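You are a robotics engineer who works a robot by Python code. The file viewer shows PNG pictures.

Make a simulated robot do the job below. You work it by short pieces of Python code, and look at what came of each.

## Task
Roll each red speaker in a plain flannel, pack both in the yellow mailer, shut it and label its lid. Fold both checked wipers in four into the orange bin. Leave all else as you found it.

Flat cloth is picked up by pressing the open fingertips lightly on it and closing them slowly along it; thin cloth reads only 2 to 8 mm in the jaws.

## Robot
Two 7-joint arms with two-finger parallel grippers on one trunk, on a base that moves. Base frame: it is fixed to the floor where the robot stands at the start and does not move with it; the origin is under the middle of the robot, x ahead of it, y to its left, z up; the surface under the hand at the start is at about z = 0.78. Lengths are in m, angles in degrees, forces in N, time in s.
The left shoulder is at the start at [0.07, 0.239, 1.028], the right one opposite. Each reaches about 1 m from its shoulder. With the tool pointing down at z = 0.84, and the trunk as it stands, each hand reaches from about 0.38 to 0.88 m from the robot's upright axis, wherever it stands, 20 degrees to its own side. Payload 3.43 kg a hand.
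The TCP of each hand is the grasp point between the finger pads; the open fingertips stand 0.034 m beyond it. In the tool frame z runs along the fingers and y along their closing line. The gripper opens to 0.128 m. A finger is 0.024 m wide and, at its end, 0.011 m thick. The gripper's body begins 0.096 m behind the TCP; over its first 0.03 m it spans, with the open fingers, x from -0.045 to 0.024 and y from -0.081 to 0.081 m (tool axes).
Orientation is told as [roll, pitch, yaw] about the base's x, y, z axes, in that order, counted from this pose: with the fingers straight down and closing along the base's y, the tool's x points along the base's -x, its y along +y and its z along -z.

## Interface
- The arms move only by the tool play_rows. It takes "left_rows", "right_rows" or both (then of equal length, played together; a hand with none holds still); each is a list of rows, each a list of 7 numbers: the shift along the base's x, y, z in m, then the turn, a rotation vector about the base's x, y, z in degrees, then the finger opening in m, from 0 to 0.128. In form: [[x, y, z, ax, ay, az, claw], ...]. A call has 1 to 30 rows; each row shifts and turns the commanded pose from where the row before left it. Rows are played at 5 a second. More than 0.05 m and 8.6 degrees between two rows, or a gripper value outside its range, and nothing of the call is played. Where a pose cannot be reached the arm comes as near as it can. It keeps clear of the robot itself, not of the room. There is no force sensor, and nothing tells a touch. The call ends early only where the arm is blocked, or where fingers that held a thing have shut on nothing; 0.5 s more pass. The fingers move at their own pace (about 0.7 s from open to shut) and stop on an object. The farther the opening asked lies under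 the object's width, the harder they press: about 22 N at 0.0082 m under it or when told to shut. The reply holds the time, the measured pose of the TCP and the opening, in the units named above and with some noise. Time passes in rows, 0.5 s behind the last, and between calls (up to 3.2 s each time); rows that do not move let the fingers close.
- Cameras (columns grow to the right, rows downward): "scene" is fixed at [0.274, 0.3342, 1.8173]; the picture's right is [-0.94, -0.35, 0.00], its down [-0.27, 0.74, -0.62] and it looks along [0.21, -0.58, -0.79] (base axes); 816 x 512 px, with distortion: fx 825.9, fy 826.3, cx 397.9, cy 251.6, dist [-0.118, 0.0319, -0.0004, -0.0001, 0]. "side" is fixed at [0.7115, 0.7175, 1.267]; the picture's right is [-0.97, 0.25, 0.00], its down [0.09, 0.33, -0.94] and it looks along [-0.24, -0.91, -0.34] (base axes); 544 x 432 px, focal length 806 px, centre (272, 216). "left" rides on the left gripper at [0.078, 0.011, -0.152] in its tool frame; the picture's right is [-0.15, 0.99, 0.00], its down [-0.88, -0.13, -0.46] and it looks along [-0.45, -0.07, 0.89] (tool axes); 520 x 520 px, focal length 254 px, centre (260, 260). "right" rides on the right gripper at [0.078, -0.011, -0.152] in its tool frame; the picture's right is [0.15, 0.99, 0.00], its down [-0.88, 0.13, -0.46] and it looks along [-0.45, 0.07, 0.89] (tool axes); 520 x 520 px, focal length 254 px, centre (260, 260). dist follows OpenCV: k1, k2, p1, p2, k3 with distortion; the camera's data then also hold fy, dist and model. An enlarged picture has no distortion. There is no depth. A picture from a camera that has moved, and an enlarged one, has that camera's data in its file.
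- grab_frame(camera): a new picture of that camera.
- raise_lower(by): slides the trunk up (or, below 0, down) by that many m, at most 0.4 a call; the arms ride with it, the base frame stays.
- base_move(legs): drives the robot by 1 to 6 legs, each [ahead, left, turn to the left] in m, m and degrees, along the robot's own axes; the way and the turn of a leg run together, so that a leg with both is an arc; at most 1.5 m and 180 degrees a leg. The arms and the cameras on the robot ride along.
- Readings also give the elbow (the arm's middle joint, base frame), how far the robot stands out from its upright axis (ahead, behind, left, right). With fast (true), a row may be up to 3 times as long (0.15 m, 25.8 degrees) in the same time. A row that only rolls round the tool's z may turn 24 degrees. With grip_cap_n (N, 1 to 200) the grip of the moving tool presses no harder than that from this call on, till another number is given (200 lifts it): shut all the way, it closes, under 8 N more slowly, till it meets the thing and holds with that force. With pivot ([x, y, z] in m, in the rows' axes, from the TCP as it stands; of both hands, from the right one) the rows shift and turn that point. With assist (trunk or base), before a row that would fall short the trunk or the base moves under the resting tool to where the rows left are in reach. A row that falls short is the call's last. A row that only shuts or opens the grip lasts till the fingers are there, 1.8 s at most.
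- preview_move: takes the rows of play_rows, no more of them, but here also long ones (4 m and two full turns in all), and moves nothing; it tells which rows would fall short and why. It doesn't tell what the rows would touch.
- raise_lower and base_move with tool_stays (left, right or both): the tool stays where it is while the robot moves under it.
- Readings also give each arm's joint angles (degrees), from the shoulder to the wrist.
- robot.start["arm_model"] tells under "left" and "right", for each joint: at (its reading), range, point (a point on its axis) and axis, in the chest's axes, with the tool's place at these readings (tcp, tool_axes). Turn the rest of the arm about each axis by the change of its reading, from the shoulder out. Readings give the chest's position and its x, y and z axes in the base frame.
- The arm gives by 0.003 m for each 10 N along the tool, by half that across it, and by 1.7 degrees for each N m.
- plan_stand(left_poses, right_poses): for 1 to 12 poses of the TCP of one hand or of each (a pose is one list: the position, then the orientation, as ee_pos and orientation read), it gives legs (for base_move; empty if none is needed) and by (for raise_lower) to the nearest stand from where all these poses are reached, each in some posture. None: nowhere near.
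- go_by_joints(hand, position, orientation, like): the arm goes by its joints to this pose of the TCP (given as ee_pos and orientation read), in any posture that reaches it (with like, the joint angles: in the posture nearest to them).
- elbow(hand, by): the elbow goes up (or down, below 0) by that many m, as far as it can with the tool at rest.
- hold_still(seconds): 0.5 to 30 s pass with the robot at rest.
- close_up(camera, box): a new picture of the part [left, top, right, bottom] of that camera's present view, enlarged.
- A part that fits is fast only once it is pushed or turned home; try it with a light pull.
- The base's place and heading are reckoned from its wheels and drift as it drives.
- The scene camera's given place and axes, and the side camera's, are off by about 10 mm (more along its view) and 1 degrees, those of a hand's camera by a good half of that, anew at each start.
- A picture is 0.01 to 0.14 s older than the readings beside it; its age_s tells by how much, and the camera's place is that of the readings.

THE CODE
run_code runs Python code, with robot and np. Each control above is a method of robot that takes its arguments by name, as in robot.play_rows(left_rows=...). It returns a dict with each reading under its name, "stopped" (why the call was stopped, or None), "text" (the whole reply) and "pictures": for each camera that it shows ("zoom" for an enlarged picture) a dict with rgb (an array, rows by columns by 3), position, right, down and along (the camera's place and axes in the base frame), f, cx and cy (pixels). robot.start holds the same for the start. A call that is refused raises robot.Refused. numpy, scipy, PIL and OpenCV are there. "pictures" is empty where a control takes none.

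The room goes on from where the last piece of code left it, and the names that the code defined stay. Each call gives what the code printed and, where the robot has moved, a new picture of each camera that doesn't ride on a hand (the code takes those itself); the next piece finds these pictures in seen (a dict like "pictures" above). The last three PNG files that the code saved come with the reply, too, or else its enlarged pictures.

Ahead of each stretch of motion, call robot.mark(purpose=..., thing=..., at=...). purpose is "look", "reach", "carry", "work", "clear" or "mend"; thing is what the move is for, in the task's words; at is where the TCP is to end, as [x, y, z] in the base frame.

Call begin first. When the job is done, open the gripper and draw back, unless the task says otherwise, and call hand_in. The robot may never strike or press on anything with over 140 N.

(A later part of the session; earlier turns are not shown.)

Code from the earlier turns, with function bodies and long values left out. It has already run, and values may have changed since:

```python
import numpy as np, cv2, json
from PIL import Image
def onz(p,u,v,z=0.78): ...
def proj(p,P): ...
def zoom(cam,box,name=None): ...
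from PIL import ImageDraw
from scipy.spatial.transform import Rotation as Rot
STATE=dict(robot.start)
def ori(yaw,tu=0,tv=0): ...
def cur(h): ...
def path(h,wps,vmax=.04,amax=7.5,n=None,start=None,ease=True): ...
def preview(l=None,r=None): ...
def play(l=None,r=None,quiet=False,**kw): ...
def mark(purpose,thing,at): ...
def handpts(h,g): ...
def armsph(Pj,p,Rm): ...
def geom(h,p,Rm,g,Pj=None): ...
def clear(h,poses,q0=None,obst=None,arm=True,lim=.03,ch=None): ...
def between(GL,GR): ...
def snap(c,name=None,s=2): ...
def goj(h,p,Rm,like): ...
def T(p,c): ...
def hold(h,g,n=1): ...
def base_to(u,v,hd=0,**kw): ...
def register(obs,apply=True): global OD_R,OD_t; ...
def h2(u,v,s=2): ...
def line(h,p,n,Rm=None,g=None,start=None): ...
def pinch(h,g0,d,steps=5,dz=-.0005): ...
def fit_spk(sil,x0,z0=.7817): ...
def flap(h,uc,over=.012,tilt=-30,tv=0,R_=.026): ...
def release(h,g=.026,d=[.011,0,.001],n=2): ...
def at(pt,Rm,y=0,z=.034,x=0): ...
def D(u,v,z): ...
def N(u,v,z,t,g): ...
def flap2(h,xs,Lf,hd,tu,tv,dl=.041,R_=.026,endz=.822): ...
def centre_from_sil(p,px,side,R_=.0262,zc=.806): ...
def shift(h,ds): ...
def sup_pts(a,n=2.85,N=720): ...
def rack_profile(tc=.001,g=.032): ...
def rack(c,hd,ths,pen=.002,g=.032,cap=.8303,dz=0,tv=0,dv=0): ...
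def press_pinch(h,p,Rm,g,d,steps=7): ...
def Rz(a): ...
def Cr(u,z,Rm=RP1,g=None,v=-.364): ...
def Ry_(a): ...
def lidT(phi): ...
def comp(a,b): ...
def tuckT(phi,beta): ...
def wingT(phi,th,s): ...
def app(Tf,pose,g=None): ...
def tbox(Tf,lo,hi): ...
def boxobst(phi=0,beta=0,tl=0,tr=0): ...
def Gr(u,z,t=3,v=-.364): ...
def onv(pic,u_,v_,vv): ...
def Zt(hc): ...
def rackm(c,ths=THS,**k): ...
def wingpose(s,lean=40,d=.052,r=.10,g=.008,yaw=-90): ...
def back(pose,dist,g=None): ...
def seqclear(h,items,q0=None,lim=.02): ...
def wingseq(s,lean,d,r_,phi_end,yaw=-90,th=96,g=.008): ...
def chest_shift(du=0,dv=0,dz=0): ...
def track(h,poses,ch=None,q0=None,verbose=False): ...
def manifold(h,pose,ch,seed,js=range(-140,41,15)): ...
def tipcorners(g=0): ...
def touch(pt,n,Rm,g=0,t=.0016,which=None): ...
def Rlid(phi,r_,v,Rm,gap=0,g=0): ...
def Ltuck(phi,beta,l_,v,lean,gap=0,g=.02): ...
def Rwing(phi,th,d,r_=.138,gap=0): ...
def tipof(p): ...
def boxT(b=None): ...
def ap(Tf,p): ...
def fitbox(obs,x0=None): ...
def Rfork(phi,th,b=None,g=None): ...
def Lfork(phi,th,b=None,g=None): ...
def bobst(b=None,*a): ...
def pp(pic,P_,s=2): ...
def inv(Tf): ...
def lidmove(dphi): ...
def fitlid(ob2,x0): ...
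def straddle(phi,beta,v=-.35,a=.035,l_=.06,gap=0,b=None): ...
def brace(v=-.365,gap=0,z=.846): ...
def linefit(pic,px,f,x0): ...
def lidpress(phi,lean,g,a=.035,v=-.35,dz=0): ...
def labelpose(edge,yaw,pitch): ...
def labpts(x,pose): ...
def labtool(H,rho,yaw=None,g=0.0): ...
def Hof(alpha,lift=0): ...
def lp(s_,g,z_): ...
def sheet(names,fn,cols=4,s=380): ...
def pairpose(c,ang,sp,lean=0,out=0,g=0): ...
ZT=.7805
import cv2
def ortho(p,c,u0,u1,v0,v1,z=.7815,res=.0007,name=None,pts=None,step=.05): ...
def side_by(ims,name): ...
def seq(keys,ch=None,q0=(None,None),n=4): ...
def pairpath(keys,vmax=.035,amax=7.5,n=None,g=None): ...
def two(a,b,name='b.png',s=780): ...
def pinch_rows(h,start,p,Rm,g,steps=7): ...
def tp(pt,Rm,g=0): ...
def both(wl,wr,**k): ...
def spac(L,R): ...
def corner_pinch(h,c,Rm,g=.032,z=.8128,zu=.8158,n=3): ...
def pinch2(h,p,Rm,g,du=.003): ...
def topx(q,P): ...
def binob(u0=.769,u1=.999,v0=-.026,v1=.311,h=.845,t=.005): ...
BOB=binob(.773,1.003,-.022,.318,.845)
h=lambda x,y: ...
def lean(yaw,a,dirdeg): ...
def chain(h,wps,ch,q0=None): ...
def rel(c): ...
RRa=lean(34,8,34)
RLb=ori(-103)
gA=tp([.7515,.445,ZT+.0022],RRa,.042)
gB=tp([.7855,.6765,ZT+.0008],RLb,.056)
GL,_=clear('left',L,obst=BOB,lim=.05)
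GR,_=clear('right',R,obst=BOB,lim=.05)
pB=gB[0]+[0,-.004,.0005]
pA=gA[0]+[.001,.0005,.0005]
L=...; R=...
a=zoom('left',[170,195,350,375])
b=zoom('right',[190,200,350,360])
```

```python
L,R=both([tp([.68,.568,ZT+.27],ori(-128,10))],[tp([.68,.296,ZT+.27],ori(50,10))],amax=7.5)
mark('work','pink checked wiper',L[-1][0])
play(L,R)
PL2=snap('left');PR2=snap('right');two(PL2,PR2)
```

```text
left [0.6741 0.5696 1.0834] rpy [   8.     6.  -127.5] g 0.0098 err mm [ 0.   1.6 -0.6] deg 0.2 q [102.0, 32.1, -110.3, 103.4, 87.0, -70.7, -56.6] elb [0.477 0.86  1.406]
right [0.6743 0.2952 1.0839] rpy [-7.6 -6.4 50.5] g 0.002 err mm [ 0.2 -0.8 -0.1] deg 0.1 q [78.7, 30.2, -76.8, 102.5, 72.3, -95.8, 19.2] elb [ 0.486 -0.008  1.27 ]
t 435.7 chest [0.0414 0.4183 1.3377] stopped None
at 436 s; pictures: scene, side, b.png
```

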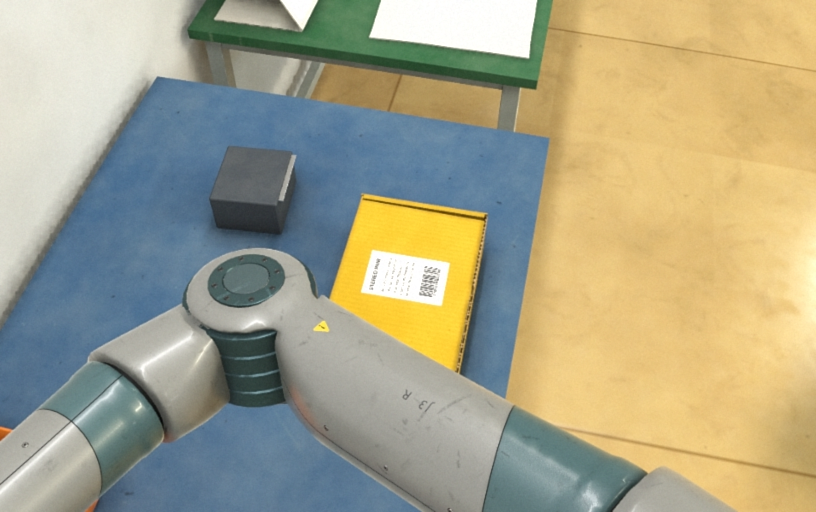

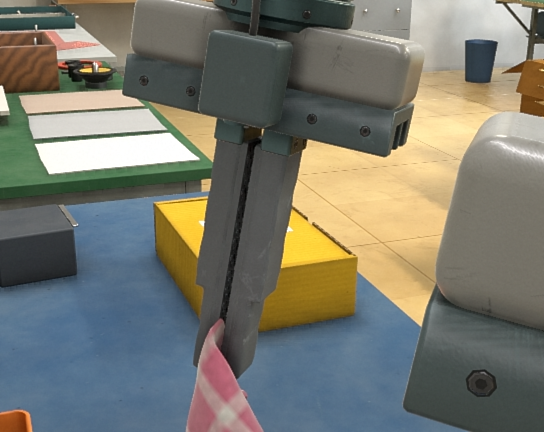

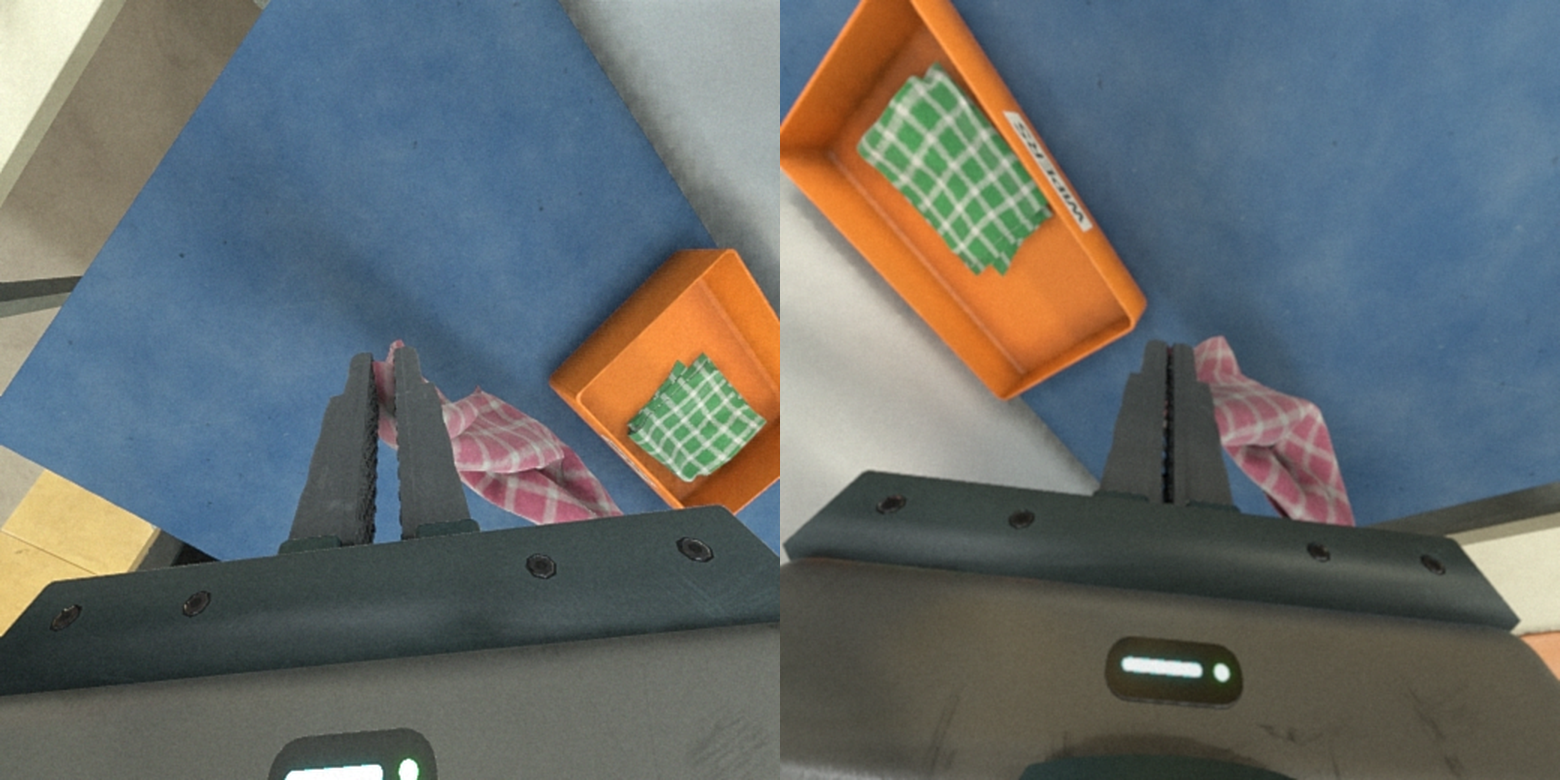

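```python
ZL5=zoom('left',[240,195,420,375]);ZR5=zoom('right',[240,195,420,375]);two(ZL5,ZR5,'c.png',760)
def vortho(p,c,u,v0,v1,z0,z1,res=.0005):
    q=T(p,c);zs=np.arange(z1,z0,-res);vs=np.arange(v1,v0,-res);Z_,V=np.meshgrid(zs,vs,indexing='ij')
    P=np.stack([np.full_like(V,u),V,Z_],-1).reshape(-1,3);uv=proj(q,P).reshape(len(zs),len(vs),2).astype('f4')
    im=Image.fromarray(cv2.remap(p['rgb'],uv[...,0],uv[...,1],cv2.INTER_CUBIC));d=ImageDraw.Draw(im)
    for z in np.arange(np.ceil(z0/.05)*.05,z1,.05):
        d.text((2,(z1-z)/res-5),f'{z:.2f}',fill=(255,255,0))
        for v in np.arange(np.ceil(v0/.05)*.05,v1,.05): x=(v1-v)/res;y=(z1-z)/res;d.line([(x-2,y),(x+2,y)],fill=(255,255,0));d.line([(x,y-2),(x,y+2)],fill=(255,255,0))
    for v in np.arange(np.ceil(v0/.05)*.05,v1,.05): d.text(((v1-v)/res-10,2),f'{v:.2f}',fill=(255,255,0))
    return im
side_by([vortho(PL2,'left',.68,.26,.62,.78,1.10),vortho(PR2,'right',.68,.26,.62,.78,1.10)],'d.png')
```

```text
at 436 s; pictures: c.png, d.png
```

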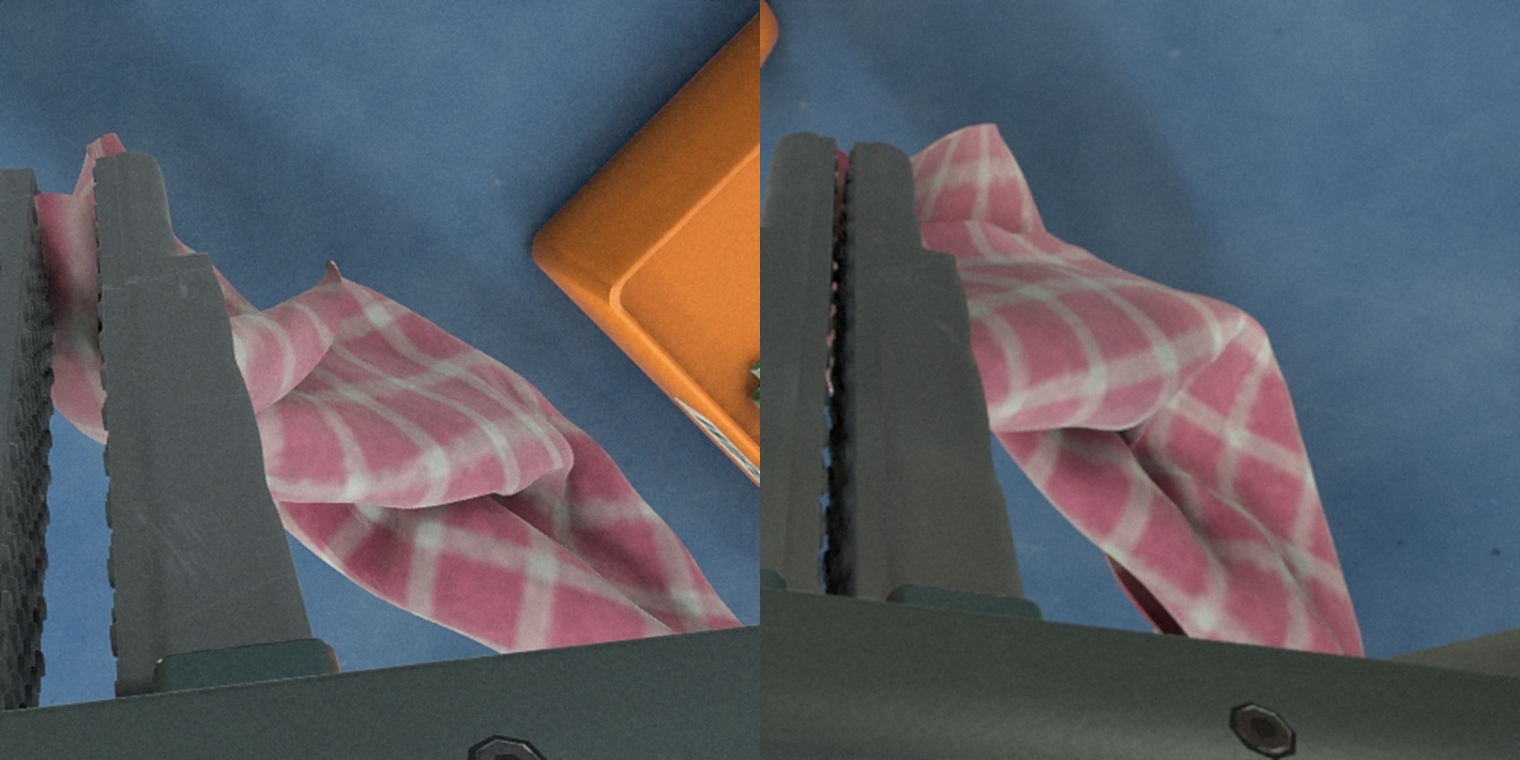

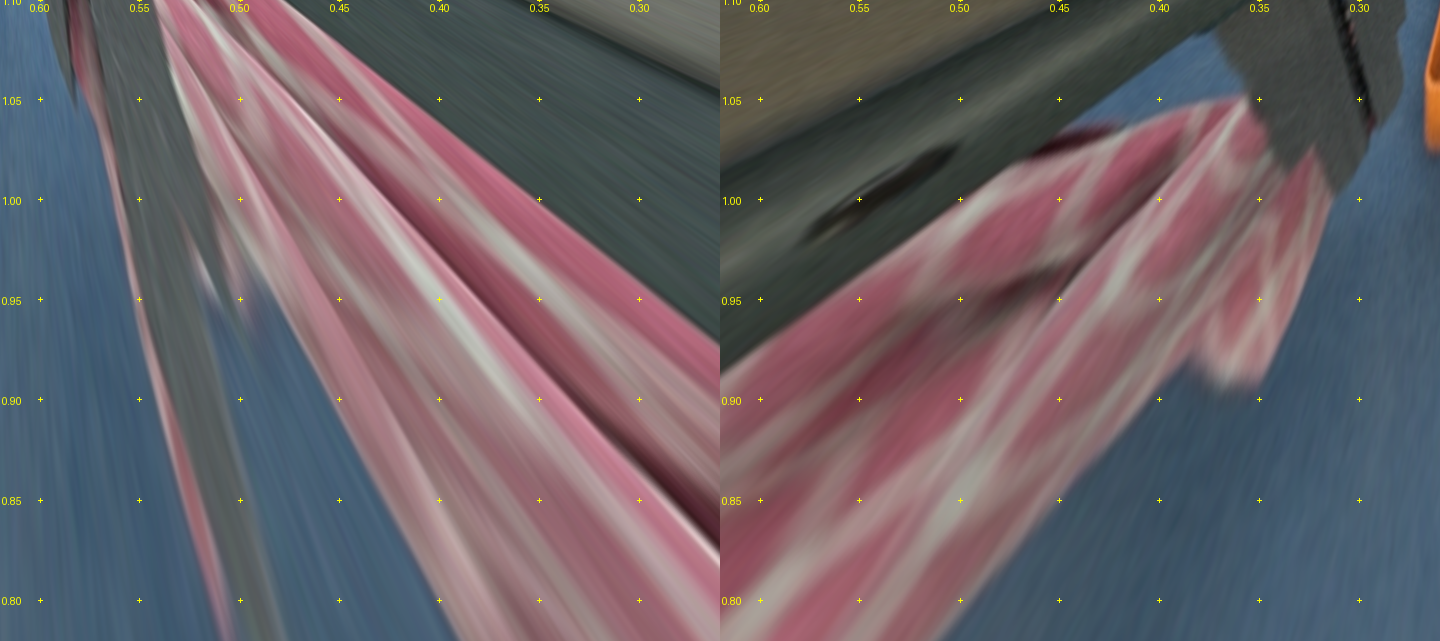

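```python
TL5=T(ZL5,'left');TR5=T(ZR5,'right');s_=760/520
def epi(Ta,xa,ya,Tb,zs): return [(round(z,3),onz(Ta,xa/s_,ya/s_,z).round(3),(proj(Tb,onz(Ta,xa/s_,ya/s_,z))[0]*s_).round(0)) for z in zs]
for n,(x,y) in dict(cross=(497,496),knee=(573,465),tip1=(333,262),tip2=(110,133)).items():
    print(n)
    for r_ in epi(TL5,x,y,TR5,[.8,.84,.88,.92,.96,1.0]): print('   ',r_)
```

```text
cross
    (0.8, array([0.675, 0.243, 0.8  ]), array([ 117., -247.]))
    (0.84, array([0.678, 0.278, 0.84 ]), array([ 148., -133.]))
    (0.88, array([0.68 , 0.313, 0.88 ]), array([181.,  -7.]))
    (0.92, array([0.683, 0.348, 0.92 ]), array([218., 133.]))
    (0.96, array([0.686, 0.382, 0.96 ]), array([260., 289.]))
    (1.0, array([0.689, 0.417, 1.   ]), array([307., 465.]))
knee
    (0.8, array([0.711, 0.225, 0.8  ]), array([  10., -236.]))
    (0.84, array([0.711, 0.262, 0.84 ]), array([  45., -125.]))
    (0.88, array([0.71 , 0.298, 0.88 ]), array([83., -1.]))
    (0.92, array([0.71 , 0.335, 0.92 ]), array([126., 136.]))
    (0.96, array([0.709, 0.371, 0.96 ]), array([174., 290.]))
    (1.0, array([0.709, 0.408, 1.   ]), array([228., 464.]))
tip1
    (0.8, array([0.704, 0.398, 0.8  ]), array([244., 130.]))
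    (0.84, array([0.704, 0.419, 0.84 ]), array([265., 212.]))
    (0.88, array([0.704, 0.439, 0.88 ]), array([288., 305.]))
    (0.92, array([0.704, 0.46 , 0.92 ]), array([315., 409.]))
    (0.96, array([0.704, 0.481, 0.96 ]), array([345., 528.]))
    (1.0, array([0.705, 0.501, 1.   ]), array([379., 664.]))
tip2
    (0.8, array([0.68 , 0.513, 0.8  ]), array([405., 309.]))
    (0.84, array([0.682, 0.524, 0.84 ]), array([419., 379.]))
    (0.88, array([0.685, 0.534, 0.88 ]), array([434., 458.]))
    (0.92, array([0.687, 0.544, 0.92 ]), array([451., 548.]))
    (0.96, array([0.689, 0.554, 0.96 ]), array([471., 651.]))
    (1.0, array([0.692, 0.564, 1.   ]), array([494., 770.]))
at 436 s; pictures: none, as the robot has not moved
```

```python
L,R=both([tp([.655,.578,ZT+.225],ori(-128,10)),tp([.52,.582,ZT+.09],ori(-128,8)),tp([.435,.582,ZT+.025],ori(-128,5))],
         [tp([.655,.286,ZT+.225],ori(50,10)),tp([.52,.282,ZT+.09],ori(50,8)),tp([.435,.282,ZT+.025],ori(50,5))],vmax=.028)
GL,_=clear('left',L,obst=BOB,lim=.05);GR,_=clear('right',R,obst=BOB,lim=.05);between(GL,GR);preview(L,R)
mark('work','pink checked wiper',L[-1][0])
play(L,R)
PL3=snap('left');PR3=snap('right');two(PL3,PR3)
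side_by([ortho(PL3,'left',.36,.76,.22,.66,res=.0006,z=.783),ortho(PR3,'right',.36,.76,.22,.66,res=.0006,z=.783)],'d.png')
```

```text
left n 14 {('fing', 'table'): (0.0241, 13)} ikerr 0.0 q [  75.   35. -123.  127.   47.  -68.  -22.]
right n 14 {('fing', 'table'): (0.0241, 13)} ikerr 0.0 q [ 51.  37. -92. 126.  44. -88.  40.]
hand to hand (0.1667, 0, 'body', 'body')
every row is in reach
left [0.4317 0.5839 0.8389] rpy [   4.2    2.8 -127.8] g 0.0098 err mm [-0.3  1.9 -0.5] deg 0.4 q [75.4, 35.4, -123.3, 127.3, 46.9, -67.7, -22.2] elb [0.453 0.885 1.227]
right [0.4317 0.2829 0.8395] rpy [-4.  -2.9 50.3] g 0.002 err mm [-0.3  0.9  0.1] deg 0.4 q [51.7, 36.9, -92.9, 126.2, 44.8, -88.2, 41.1] elb [ 0.39  -0.052  1.111]
t 439.8 chest [0.0399 0.4182 1.3361] stopped None
at 440 s; pictures: scene, side, b.png, d.png
```

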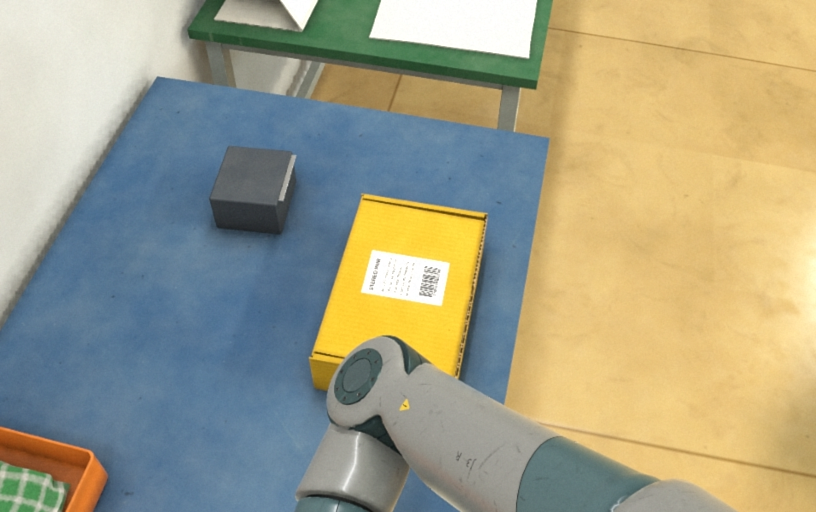

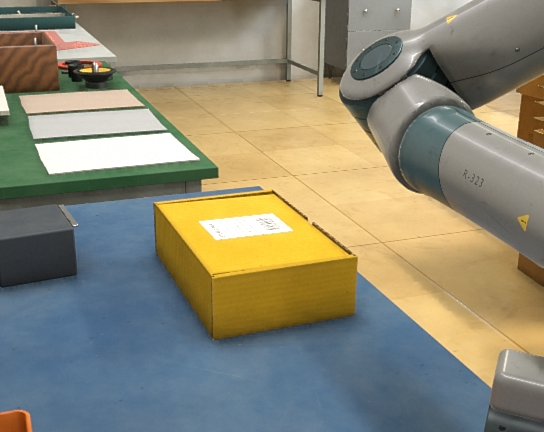

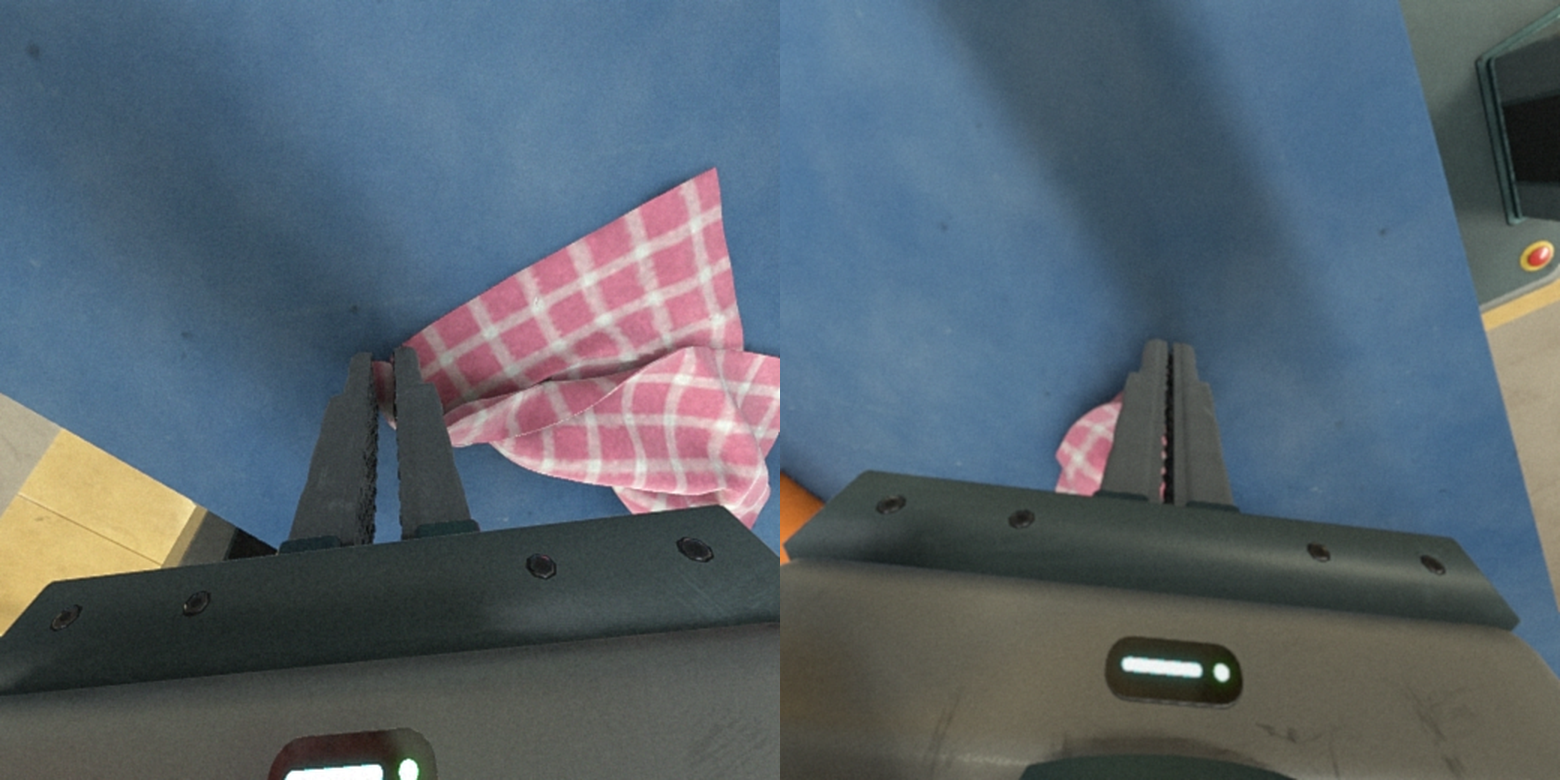

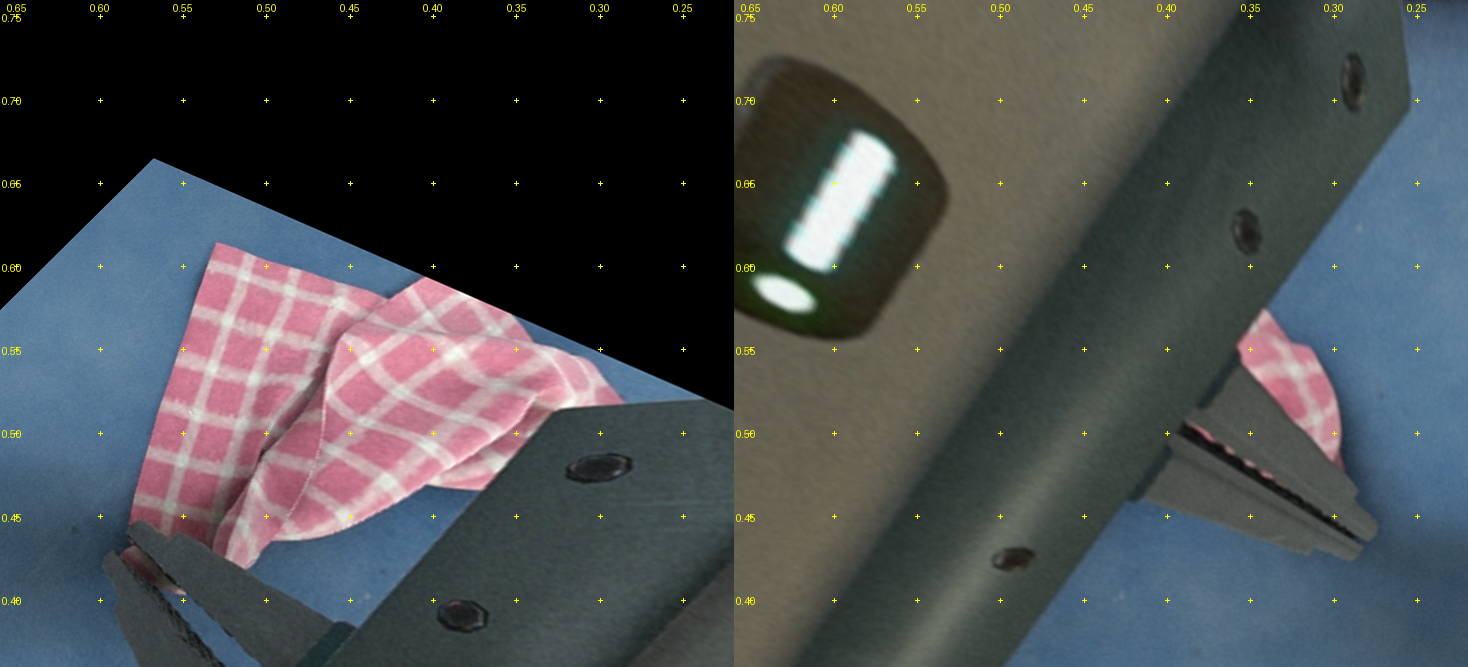

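```python
cC=np.array([.590,.5115,0])
p0,R0_,_=cur('right')
Rm_=hold('right',.02)+path('right',[(p0-R0_[:,2]*.05,R0_,.024),([.55,.39,.915],ori(105,3,0),.032),([.592,.505,.87],ori(155),.032),(cC+[0,0,.838],ori(162),.032)],start=(p0,R0_,.02),vmax=.04)
GR,qr=clear('right',Rm_,obst=BOB,lim=.05);GL,ql=clear('left',[cur('left')],obst=BOB,lim=.05);between(GL,GR);preview(None,Rm_)
for ang in(90,70,50):
    Q=Rot.from_euler('z',ang,degrees=True).as_matrix();ah=Q@[1,0,0];sd=Q@[0,1,0]
    ce=np.array([.57,.44,0]);print(ang)
    def pr(s,z,ln=0):
        c=ce+ah*s+[0,0,ZT+z];return tp(c+sd*.105,ori(-180+ang,ln)),tp(c-sd*.105,ori(90+ang,ln))
    W=[('hang',pr(-.17,.34,5)),('mid',pr(0,.15,3)),('laid',pr(.15,0))]
    chain('left',[('now',cur('left'))]+[(k,p[0]) for k,p in W],None,ql);chain('right',[('now',Rm_[-1])]+[(k,p[1]) for k,p in W],None,qr)
```

```text
right n 19 {('fing', 'table'): (0.0234, 0)} ikerr 0.0 q [  69.    2. -101.   77.   71.  -74.  -82.]
left n 1 {('fing', 'table'): (0.0241, 0)} ikerr 0.0 q [  75.   35. -123.  127.   48.  -68.  -22.]
hand to hand (0.0663, 18, 'body', 'body')
every row is in reach
90
  left [('now', 17, 4, 0.0, 126), ('hang', 18, 2, 0.0, 106), ('mid', 21, 4, 0.0, 122), ('laid', 27, 4, 0.0, 116)]
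  right [('now', 24, 2, 0.0, 77), ('hang', 24, 6, 0.0, 98), ('mid', 33, 2, 0.0, 81), ('laid', 3, 2, 0.0, 29)]
70
  left [('now', 17, 4, 0.0, 126), ('hang', 22, 2, 0.0, 119), ('mid', 19, 4, 0.0, 124), ('laid', 30, 3, 0.0, 108)]
  right [('now', 24, 2, 0.0, 77), ('hang', 23, 6, 0.0, 112), ('mid', 35, 6, 0.0, 86), ('laid', 0, 2, 0.0, 11)]
50
  left [('now', 17, 4, 0.0, 126), ('hang', 12, 4, 0.0, 131), ('mid', 19, 4, 0.0, 124), ('laid', 31, 3, 0.0, 97)]
  right [('now', 24, 2, 0.0, 77), ('hang', 18, 4, 0.0, 125), ('mid', 34, 6, 0.0, 92), ('laid', 8, 2, 0.0, 19)]
at 440 s; pictures: scene, side
```

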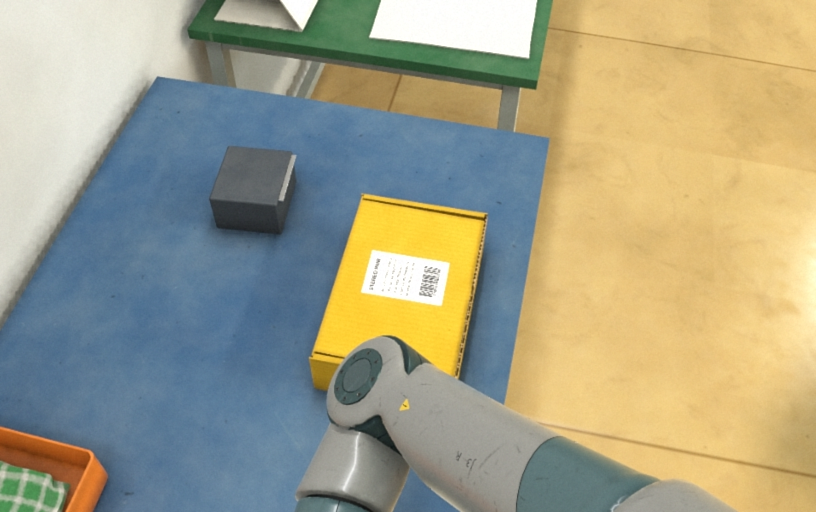

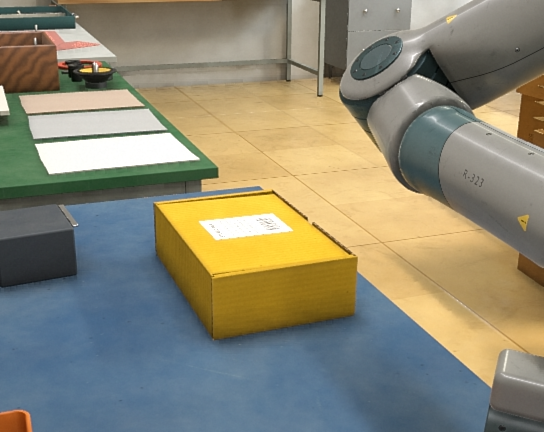

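```python
mark('reach','pink checked wiper',Rm_[-1][0])
play(None,Rm_)
PL4=snap('left');PR4=snap('right');two(PL4,PR4)
side_by([ortho(PR4,'right',.40,.66,.34,.62,res=.00035,z=.7815,step=.02,pts=[cC]),ortho(PL4,'left',.40,.66,.34,.62,res=.00035,z=.7815,step=.02,pts=[cC])],'d.png')
```

```text
left [0.432  0.5845 0.8385] rpy [   4.2    2.7 -127.8] g 0.0098 err mm [-0.   2.5 -0.9] deg 0.5 q [75.3, 35.3, -123.3, 127.3, 46.7, -67.8, -22.1] elb [0.453 0.884 1.227]
right [0.5905 0.512  0.8377] rpy [ -0.1   0.2 161.8] g 0.0321 err mm [ 0.5  0.5 -0.3] deg 0.3 q [68.9, 1.9, -101.4, 77.9, 70.7, -74.4, -80.7] elb [0.503 0.198 1.176]
t 445.1 chest [0.0406 0.4197 1.3367] stopped None
at 445 s; pictures: scene, side, b.png, d.png
```

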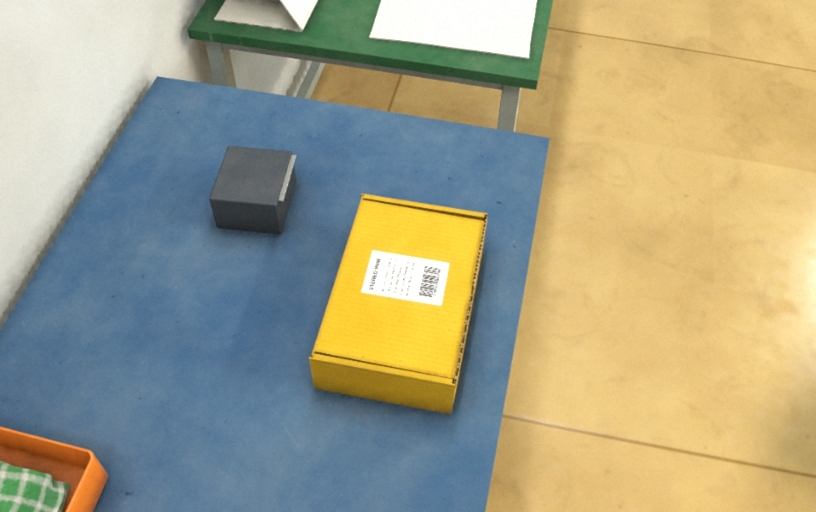

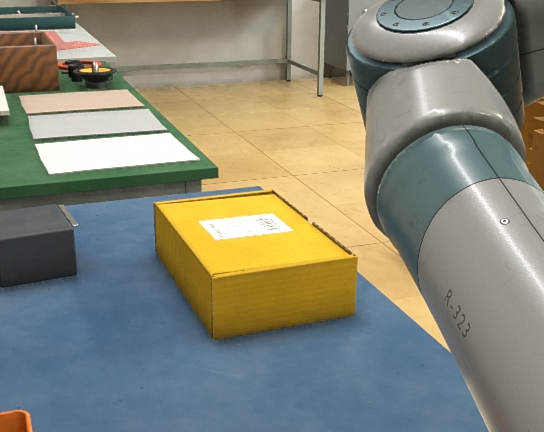

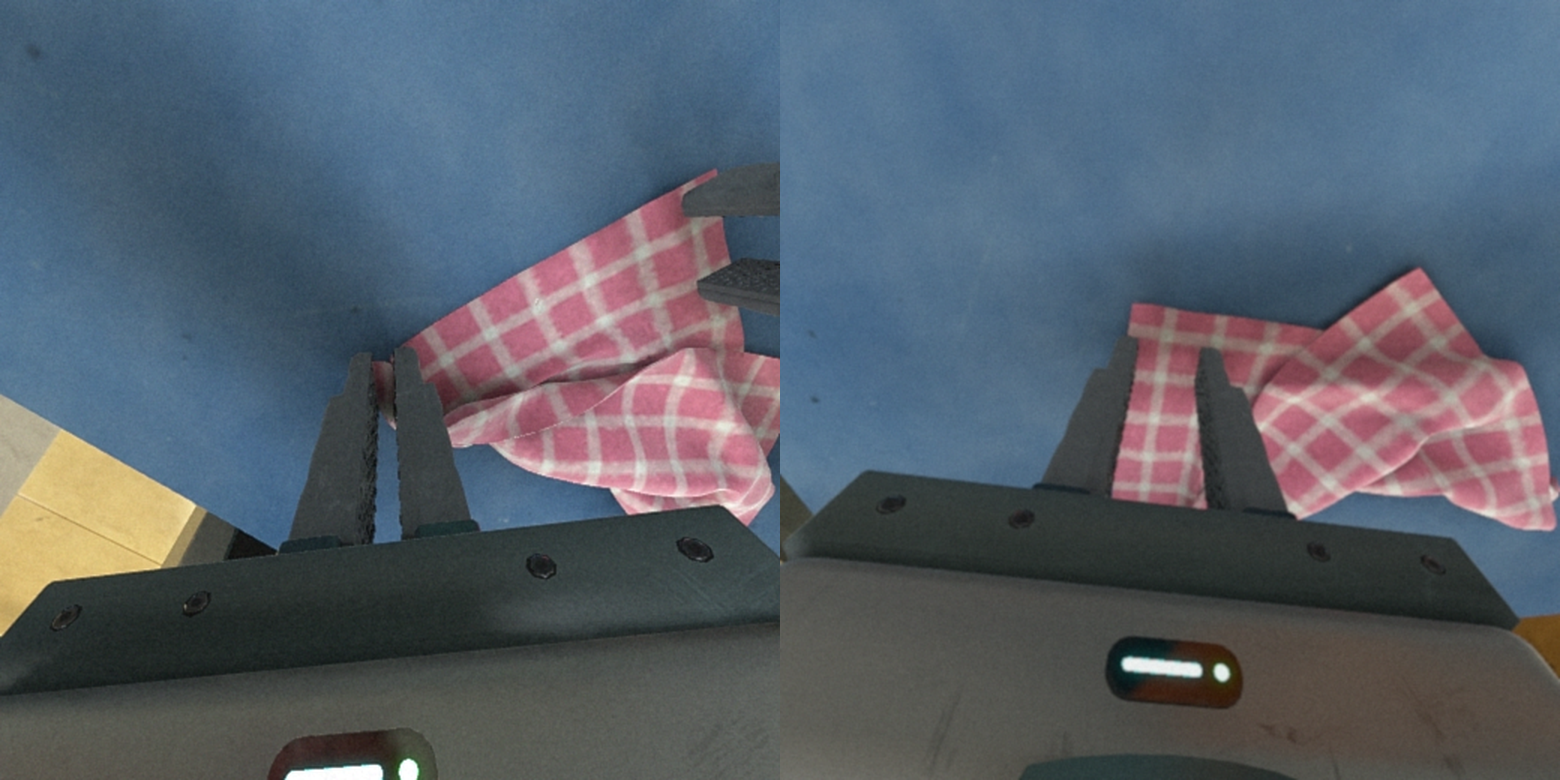

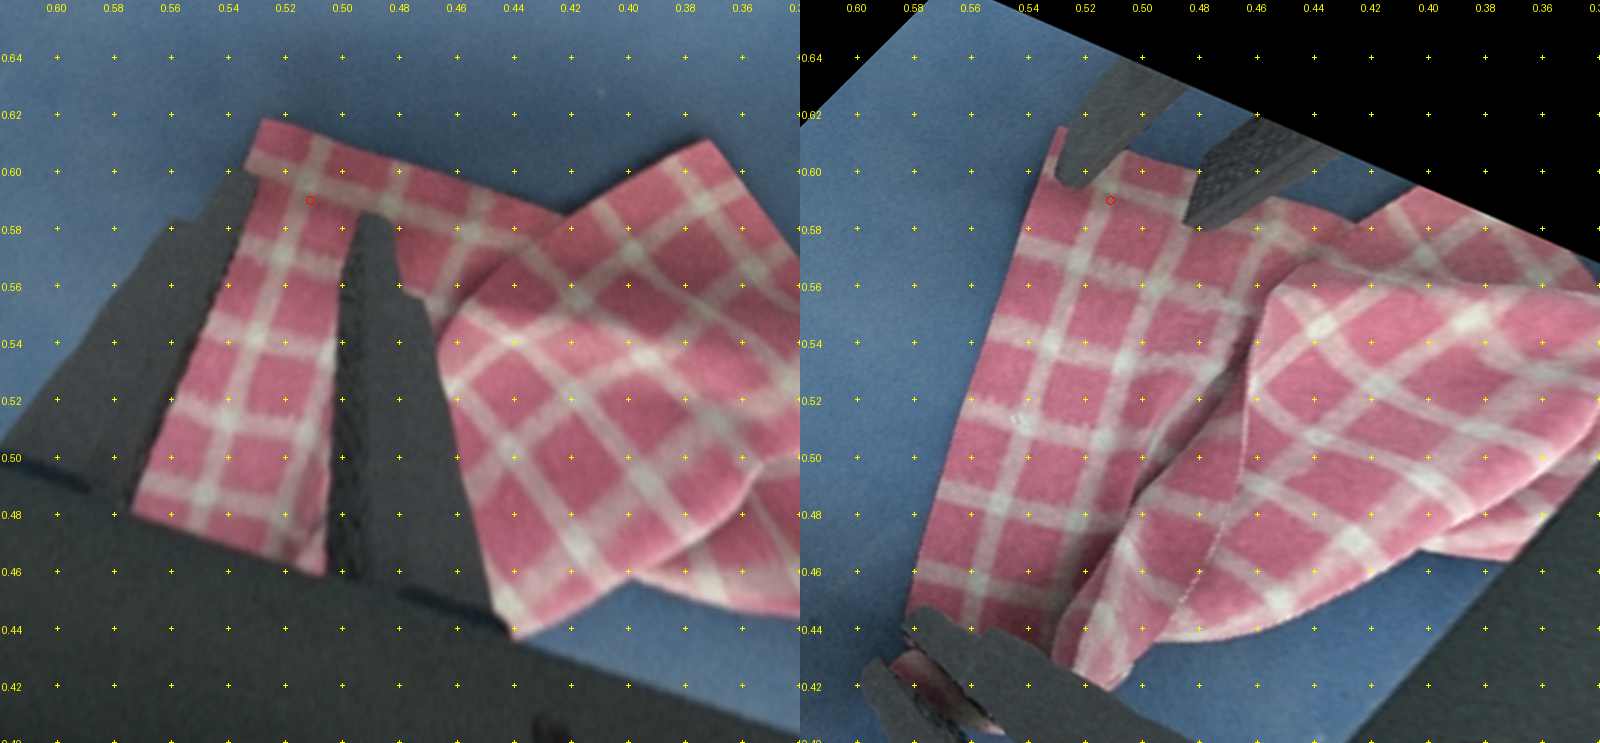

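```python
Rp=corner_pinch('right',[.591,.510],ori(162))
def prq(ce,ang,s,z,sp,ln=0):
    Q=Rot.from_euler('z',ang,degrees=True).as_matrix();ah=Q@[1,0,0];sd=Q@[0,1,0]
    c=np.array([*ce,0])+ah*s+[0,0,ZT+z];return tp(c+sd*sp/2,ori(-180+ang,ln)),tp(c-sd*sp/2,ori(90+ang,ln))
for ce,ang in[((.55,.39),90),((.55,.40),75),((.54,.41),60)]:
    W=[prq(ce,ang,.0,.2,.175,3),prq(ce,ang,-.17,.35,.175,5),prq(ce,ang,0,.15,.205,3),prq(ce,ang,.15,0.003,.205)]
    wl=[w[0] for w in W];wr=[w[1] for w in W];n=max(len(path('left',wl)),len(path('right',wr,start=Rp[-1])))
    L=path('left',wl,n=n);R=path('right',wr,start=Rp[-1],n=n);print(ce,ang)
    GL,_=clear('left',L,obst=BOB,lim=.05);GR,_=clear('right',R,obst=BOB,lim=.05);between(GL,GR)
    print(min((round(x[0]),x[1]) for x in track('left',L)),min((round(x[0]),x[1]) for x in track('right',R)))
```

```text
(0.55, 0.39) 90
left n 28 {('fing', 'table'): (0.0035, 27)} ikerr 0.0 q [  71.   29. -117.  118.   56.  -68.    9.]
right n 28 {('fing', 'table'): (0.0035, 27)} ikerr 0.0 q [  67.   -7. -100.   55.   75.  -71. -114.]
hand to hand (0.0534, 14, 'body', 'arm')
(12, 2) (16, 2)
(0.55, 0.4) 75
left n 27 {('fing', 'table'): (0.0035, 26)} ikerr 0.0 q [  75.   32. -119.  113.   61.  -63.  -14.]
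right n 27 {('fing', 'table'): (0.0035, 26)} ikerr 0.0 q [  67.   -7.  -98.   47.   76.  -71. -107.]
hand to hand (0.065, 8, 'body', 'body')
(15, 2) (16, 2)
(0.54, 0.41) 60
left n 28 {('fing', 'table'): (0.0035, 27)} ikerr 0.0 q [  78.   32. -122.  107.   66.  -58.  -35.]
right n 28 {('fing', 'table'): (0.0035, 27)} ikerr 0.0 q [ 67.  -4. -97.  47.  76. -71. -95.]
hand to hand (0.0591, 5, 'body', 'body')
(16, 4) (17, 4)
at 445 s; pictures: none, as the robot has not moved
```

```python
mark('reach','pink checked wiper',Rp[-1][0])
play(None,Rp)
a=zoom('right',[190,170,320,300],'c.png')
ce=(.55,.40);ang=75
if STATE['right_grip_width']>.0012:
    W=[prq(ce,ang,.11,.09,.175,2),prq(ce,ang,-.03,.24,.175,4),prq(ce,ang,-.17,.35,.175,5)]
    L,R=both([w[0] for w in W],[w[1] for w in W],vmax=.035);print(spac(L,R));preview(L,R)
    mark('work','pink checked wiper',L[-1][0])
    play(L,R)
    PL5=snap('left');PR5=snap('right');two(PL5,PR5)
```

```text
left [0.4319 0.5845 0.8387] rpy [   4.2    2.8 -127.8] g 0.0098 err mm [-0.1  2.5 -0.7] deg 0.4 q [75.3, 35.3, -123.3, 127.3, 46.8, -67.8, -22.1] elb [0.453 0.884 1.227]
right [0.5911 0.5105 0.8167] rpy [ -0.3   0.  161.9] g 0.0025 err mm [0.1 0.5 0.9] deg 0.3 q [67.0, 1.5, -101.7, 75.5, 69.7, -72.8, -82.3] elb [0.498 0.2   1.163]
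t 453.3 chest [0.0404 0.4196 1.3367] stopped None
[0.172 0.172 0.173 0.174 0.173 0.174 0.174 0.174 0.175 0.175 0.175 0.175 0.175 0.175 0.175 0.175]
every row is in reach
left [0.4186 0.2605 1.1638] rpy [   4.9    1.  -105. ] g 0.0099 err mm [ 0.1  2.  -0.6] deg 0.3 q [101.3, -6.6, -89.0, 111.2, 95.5, -87.7, 12.6] elb [0.518 0.577 1.421]
right [0.588  0.2129 1.1646] rpy [ -1.4   4.9 165. ] g 0.0025 err mm [ 0.5 -0.2  0.2] deg 0.1 q [96.9, 44.4, -88.4, 117.1, 92.3, -91.9, -92.2] elb [ 0.433 -0.097  1.378]
t 458.0 chest [0.0406 0.4161 1.337 ] stopped None
at 458 s; pictures: scene, side, c.png, b.png
```

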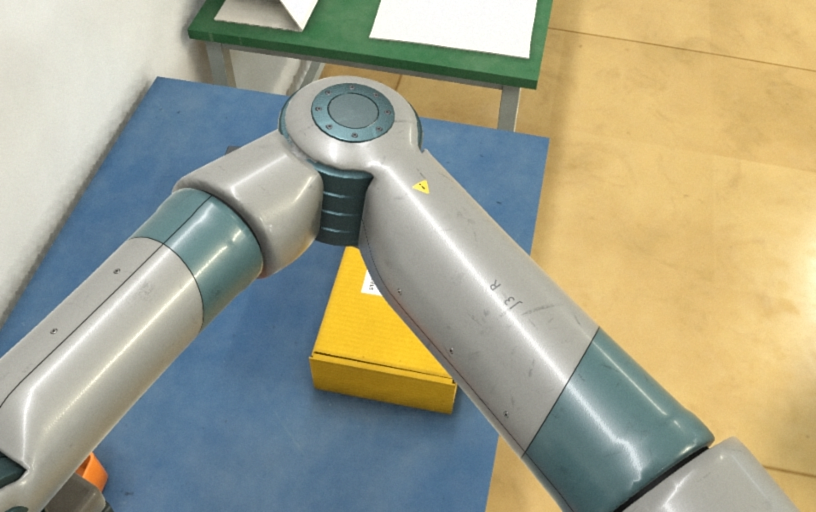

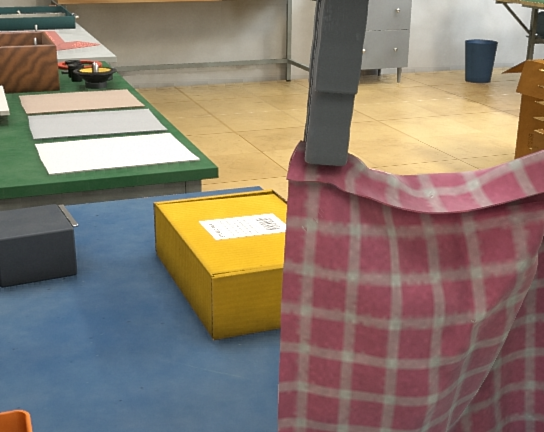

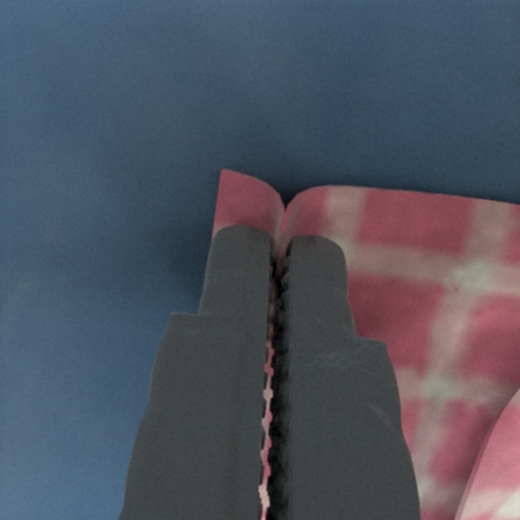

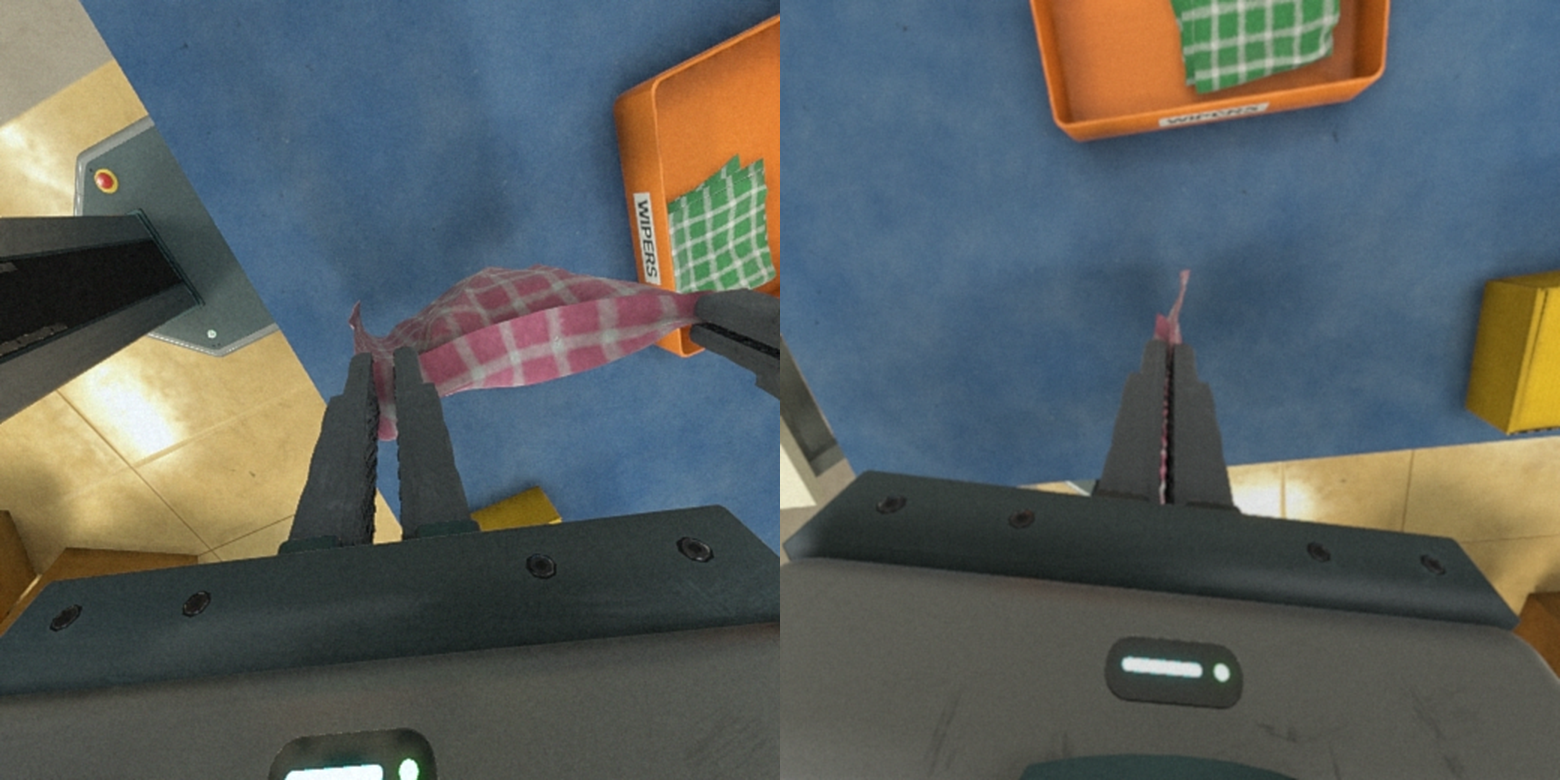

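```python
W=[prq(ce,ang,-.138,.29,.181,4),prq(ce,ang,0,.14,.183,2),prq(ce,ang,.115,.035,.183,0),prq(ce,ang,.165,.012,.183,0)]
L,R=both([w[0] for w in W],[w[1] for w in W],vmax=.028);print(spac(L,R));preview(L,R)
mark('work','pink checked wiper',L[-1][0])
play(L,R)
PL6=snap('left');PR6=snap('right');two(PL6,PR6)
side_by([ortho(PL6,'left',.36,.74,.2,.64,res=.0006,z=.7815),ortho(PR6,'right',.36,.74,.2,.64,res=.0006,z=.7815)],'d.png')
```

```text
[0.177 0.179 0.181 0.183 0.183 0.184 0.184 0.183 0.183 0.183 0.183 0.183 0.183 0.183 0.183 0.183 0.183 0.183 0.183]
every row is in reach
left [0.5041 0.5852 0.826 ] rpy [  -0.1   -0.1 -105.1] g 0.0099 err mm [-0.2  2.2 -0.5] deg 0.2 q [77.2, 33.5, -120.2, 112.3, 62.9, -61.3, -16.4] elb [0.464 0.871 1.24 ]
right [0.6815 0.5366 0.8272] rpy [  0.    0.2 164.8] g 0.0025 err mm [0.4 0.9 0.7] deg 0.3 q [67.8, -8.3, -97.7, 48.5, 75.5, -72.3, -104.1] elb [0.492 0.273 1.175]
t 466.3 chest [0.0412 0.4198 1.3375] stopped None
at 466 s; pictures: scene, side, b.png, d.png
```

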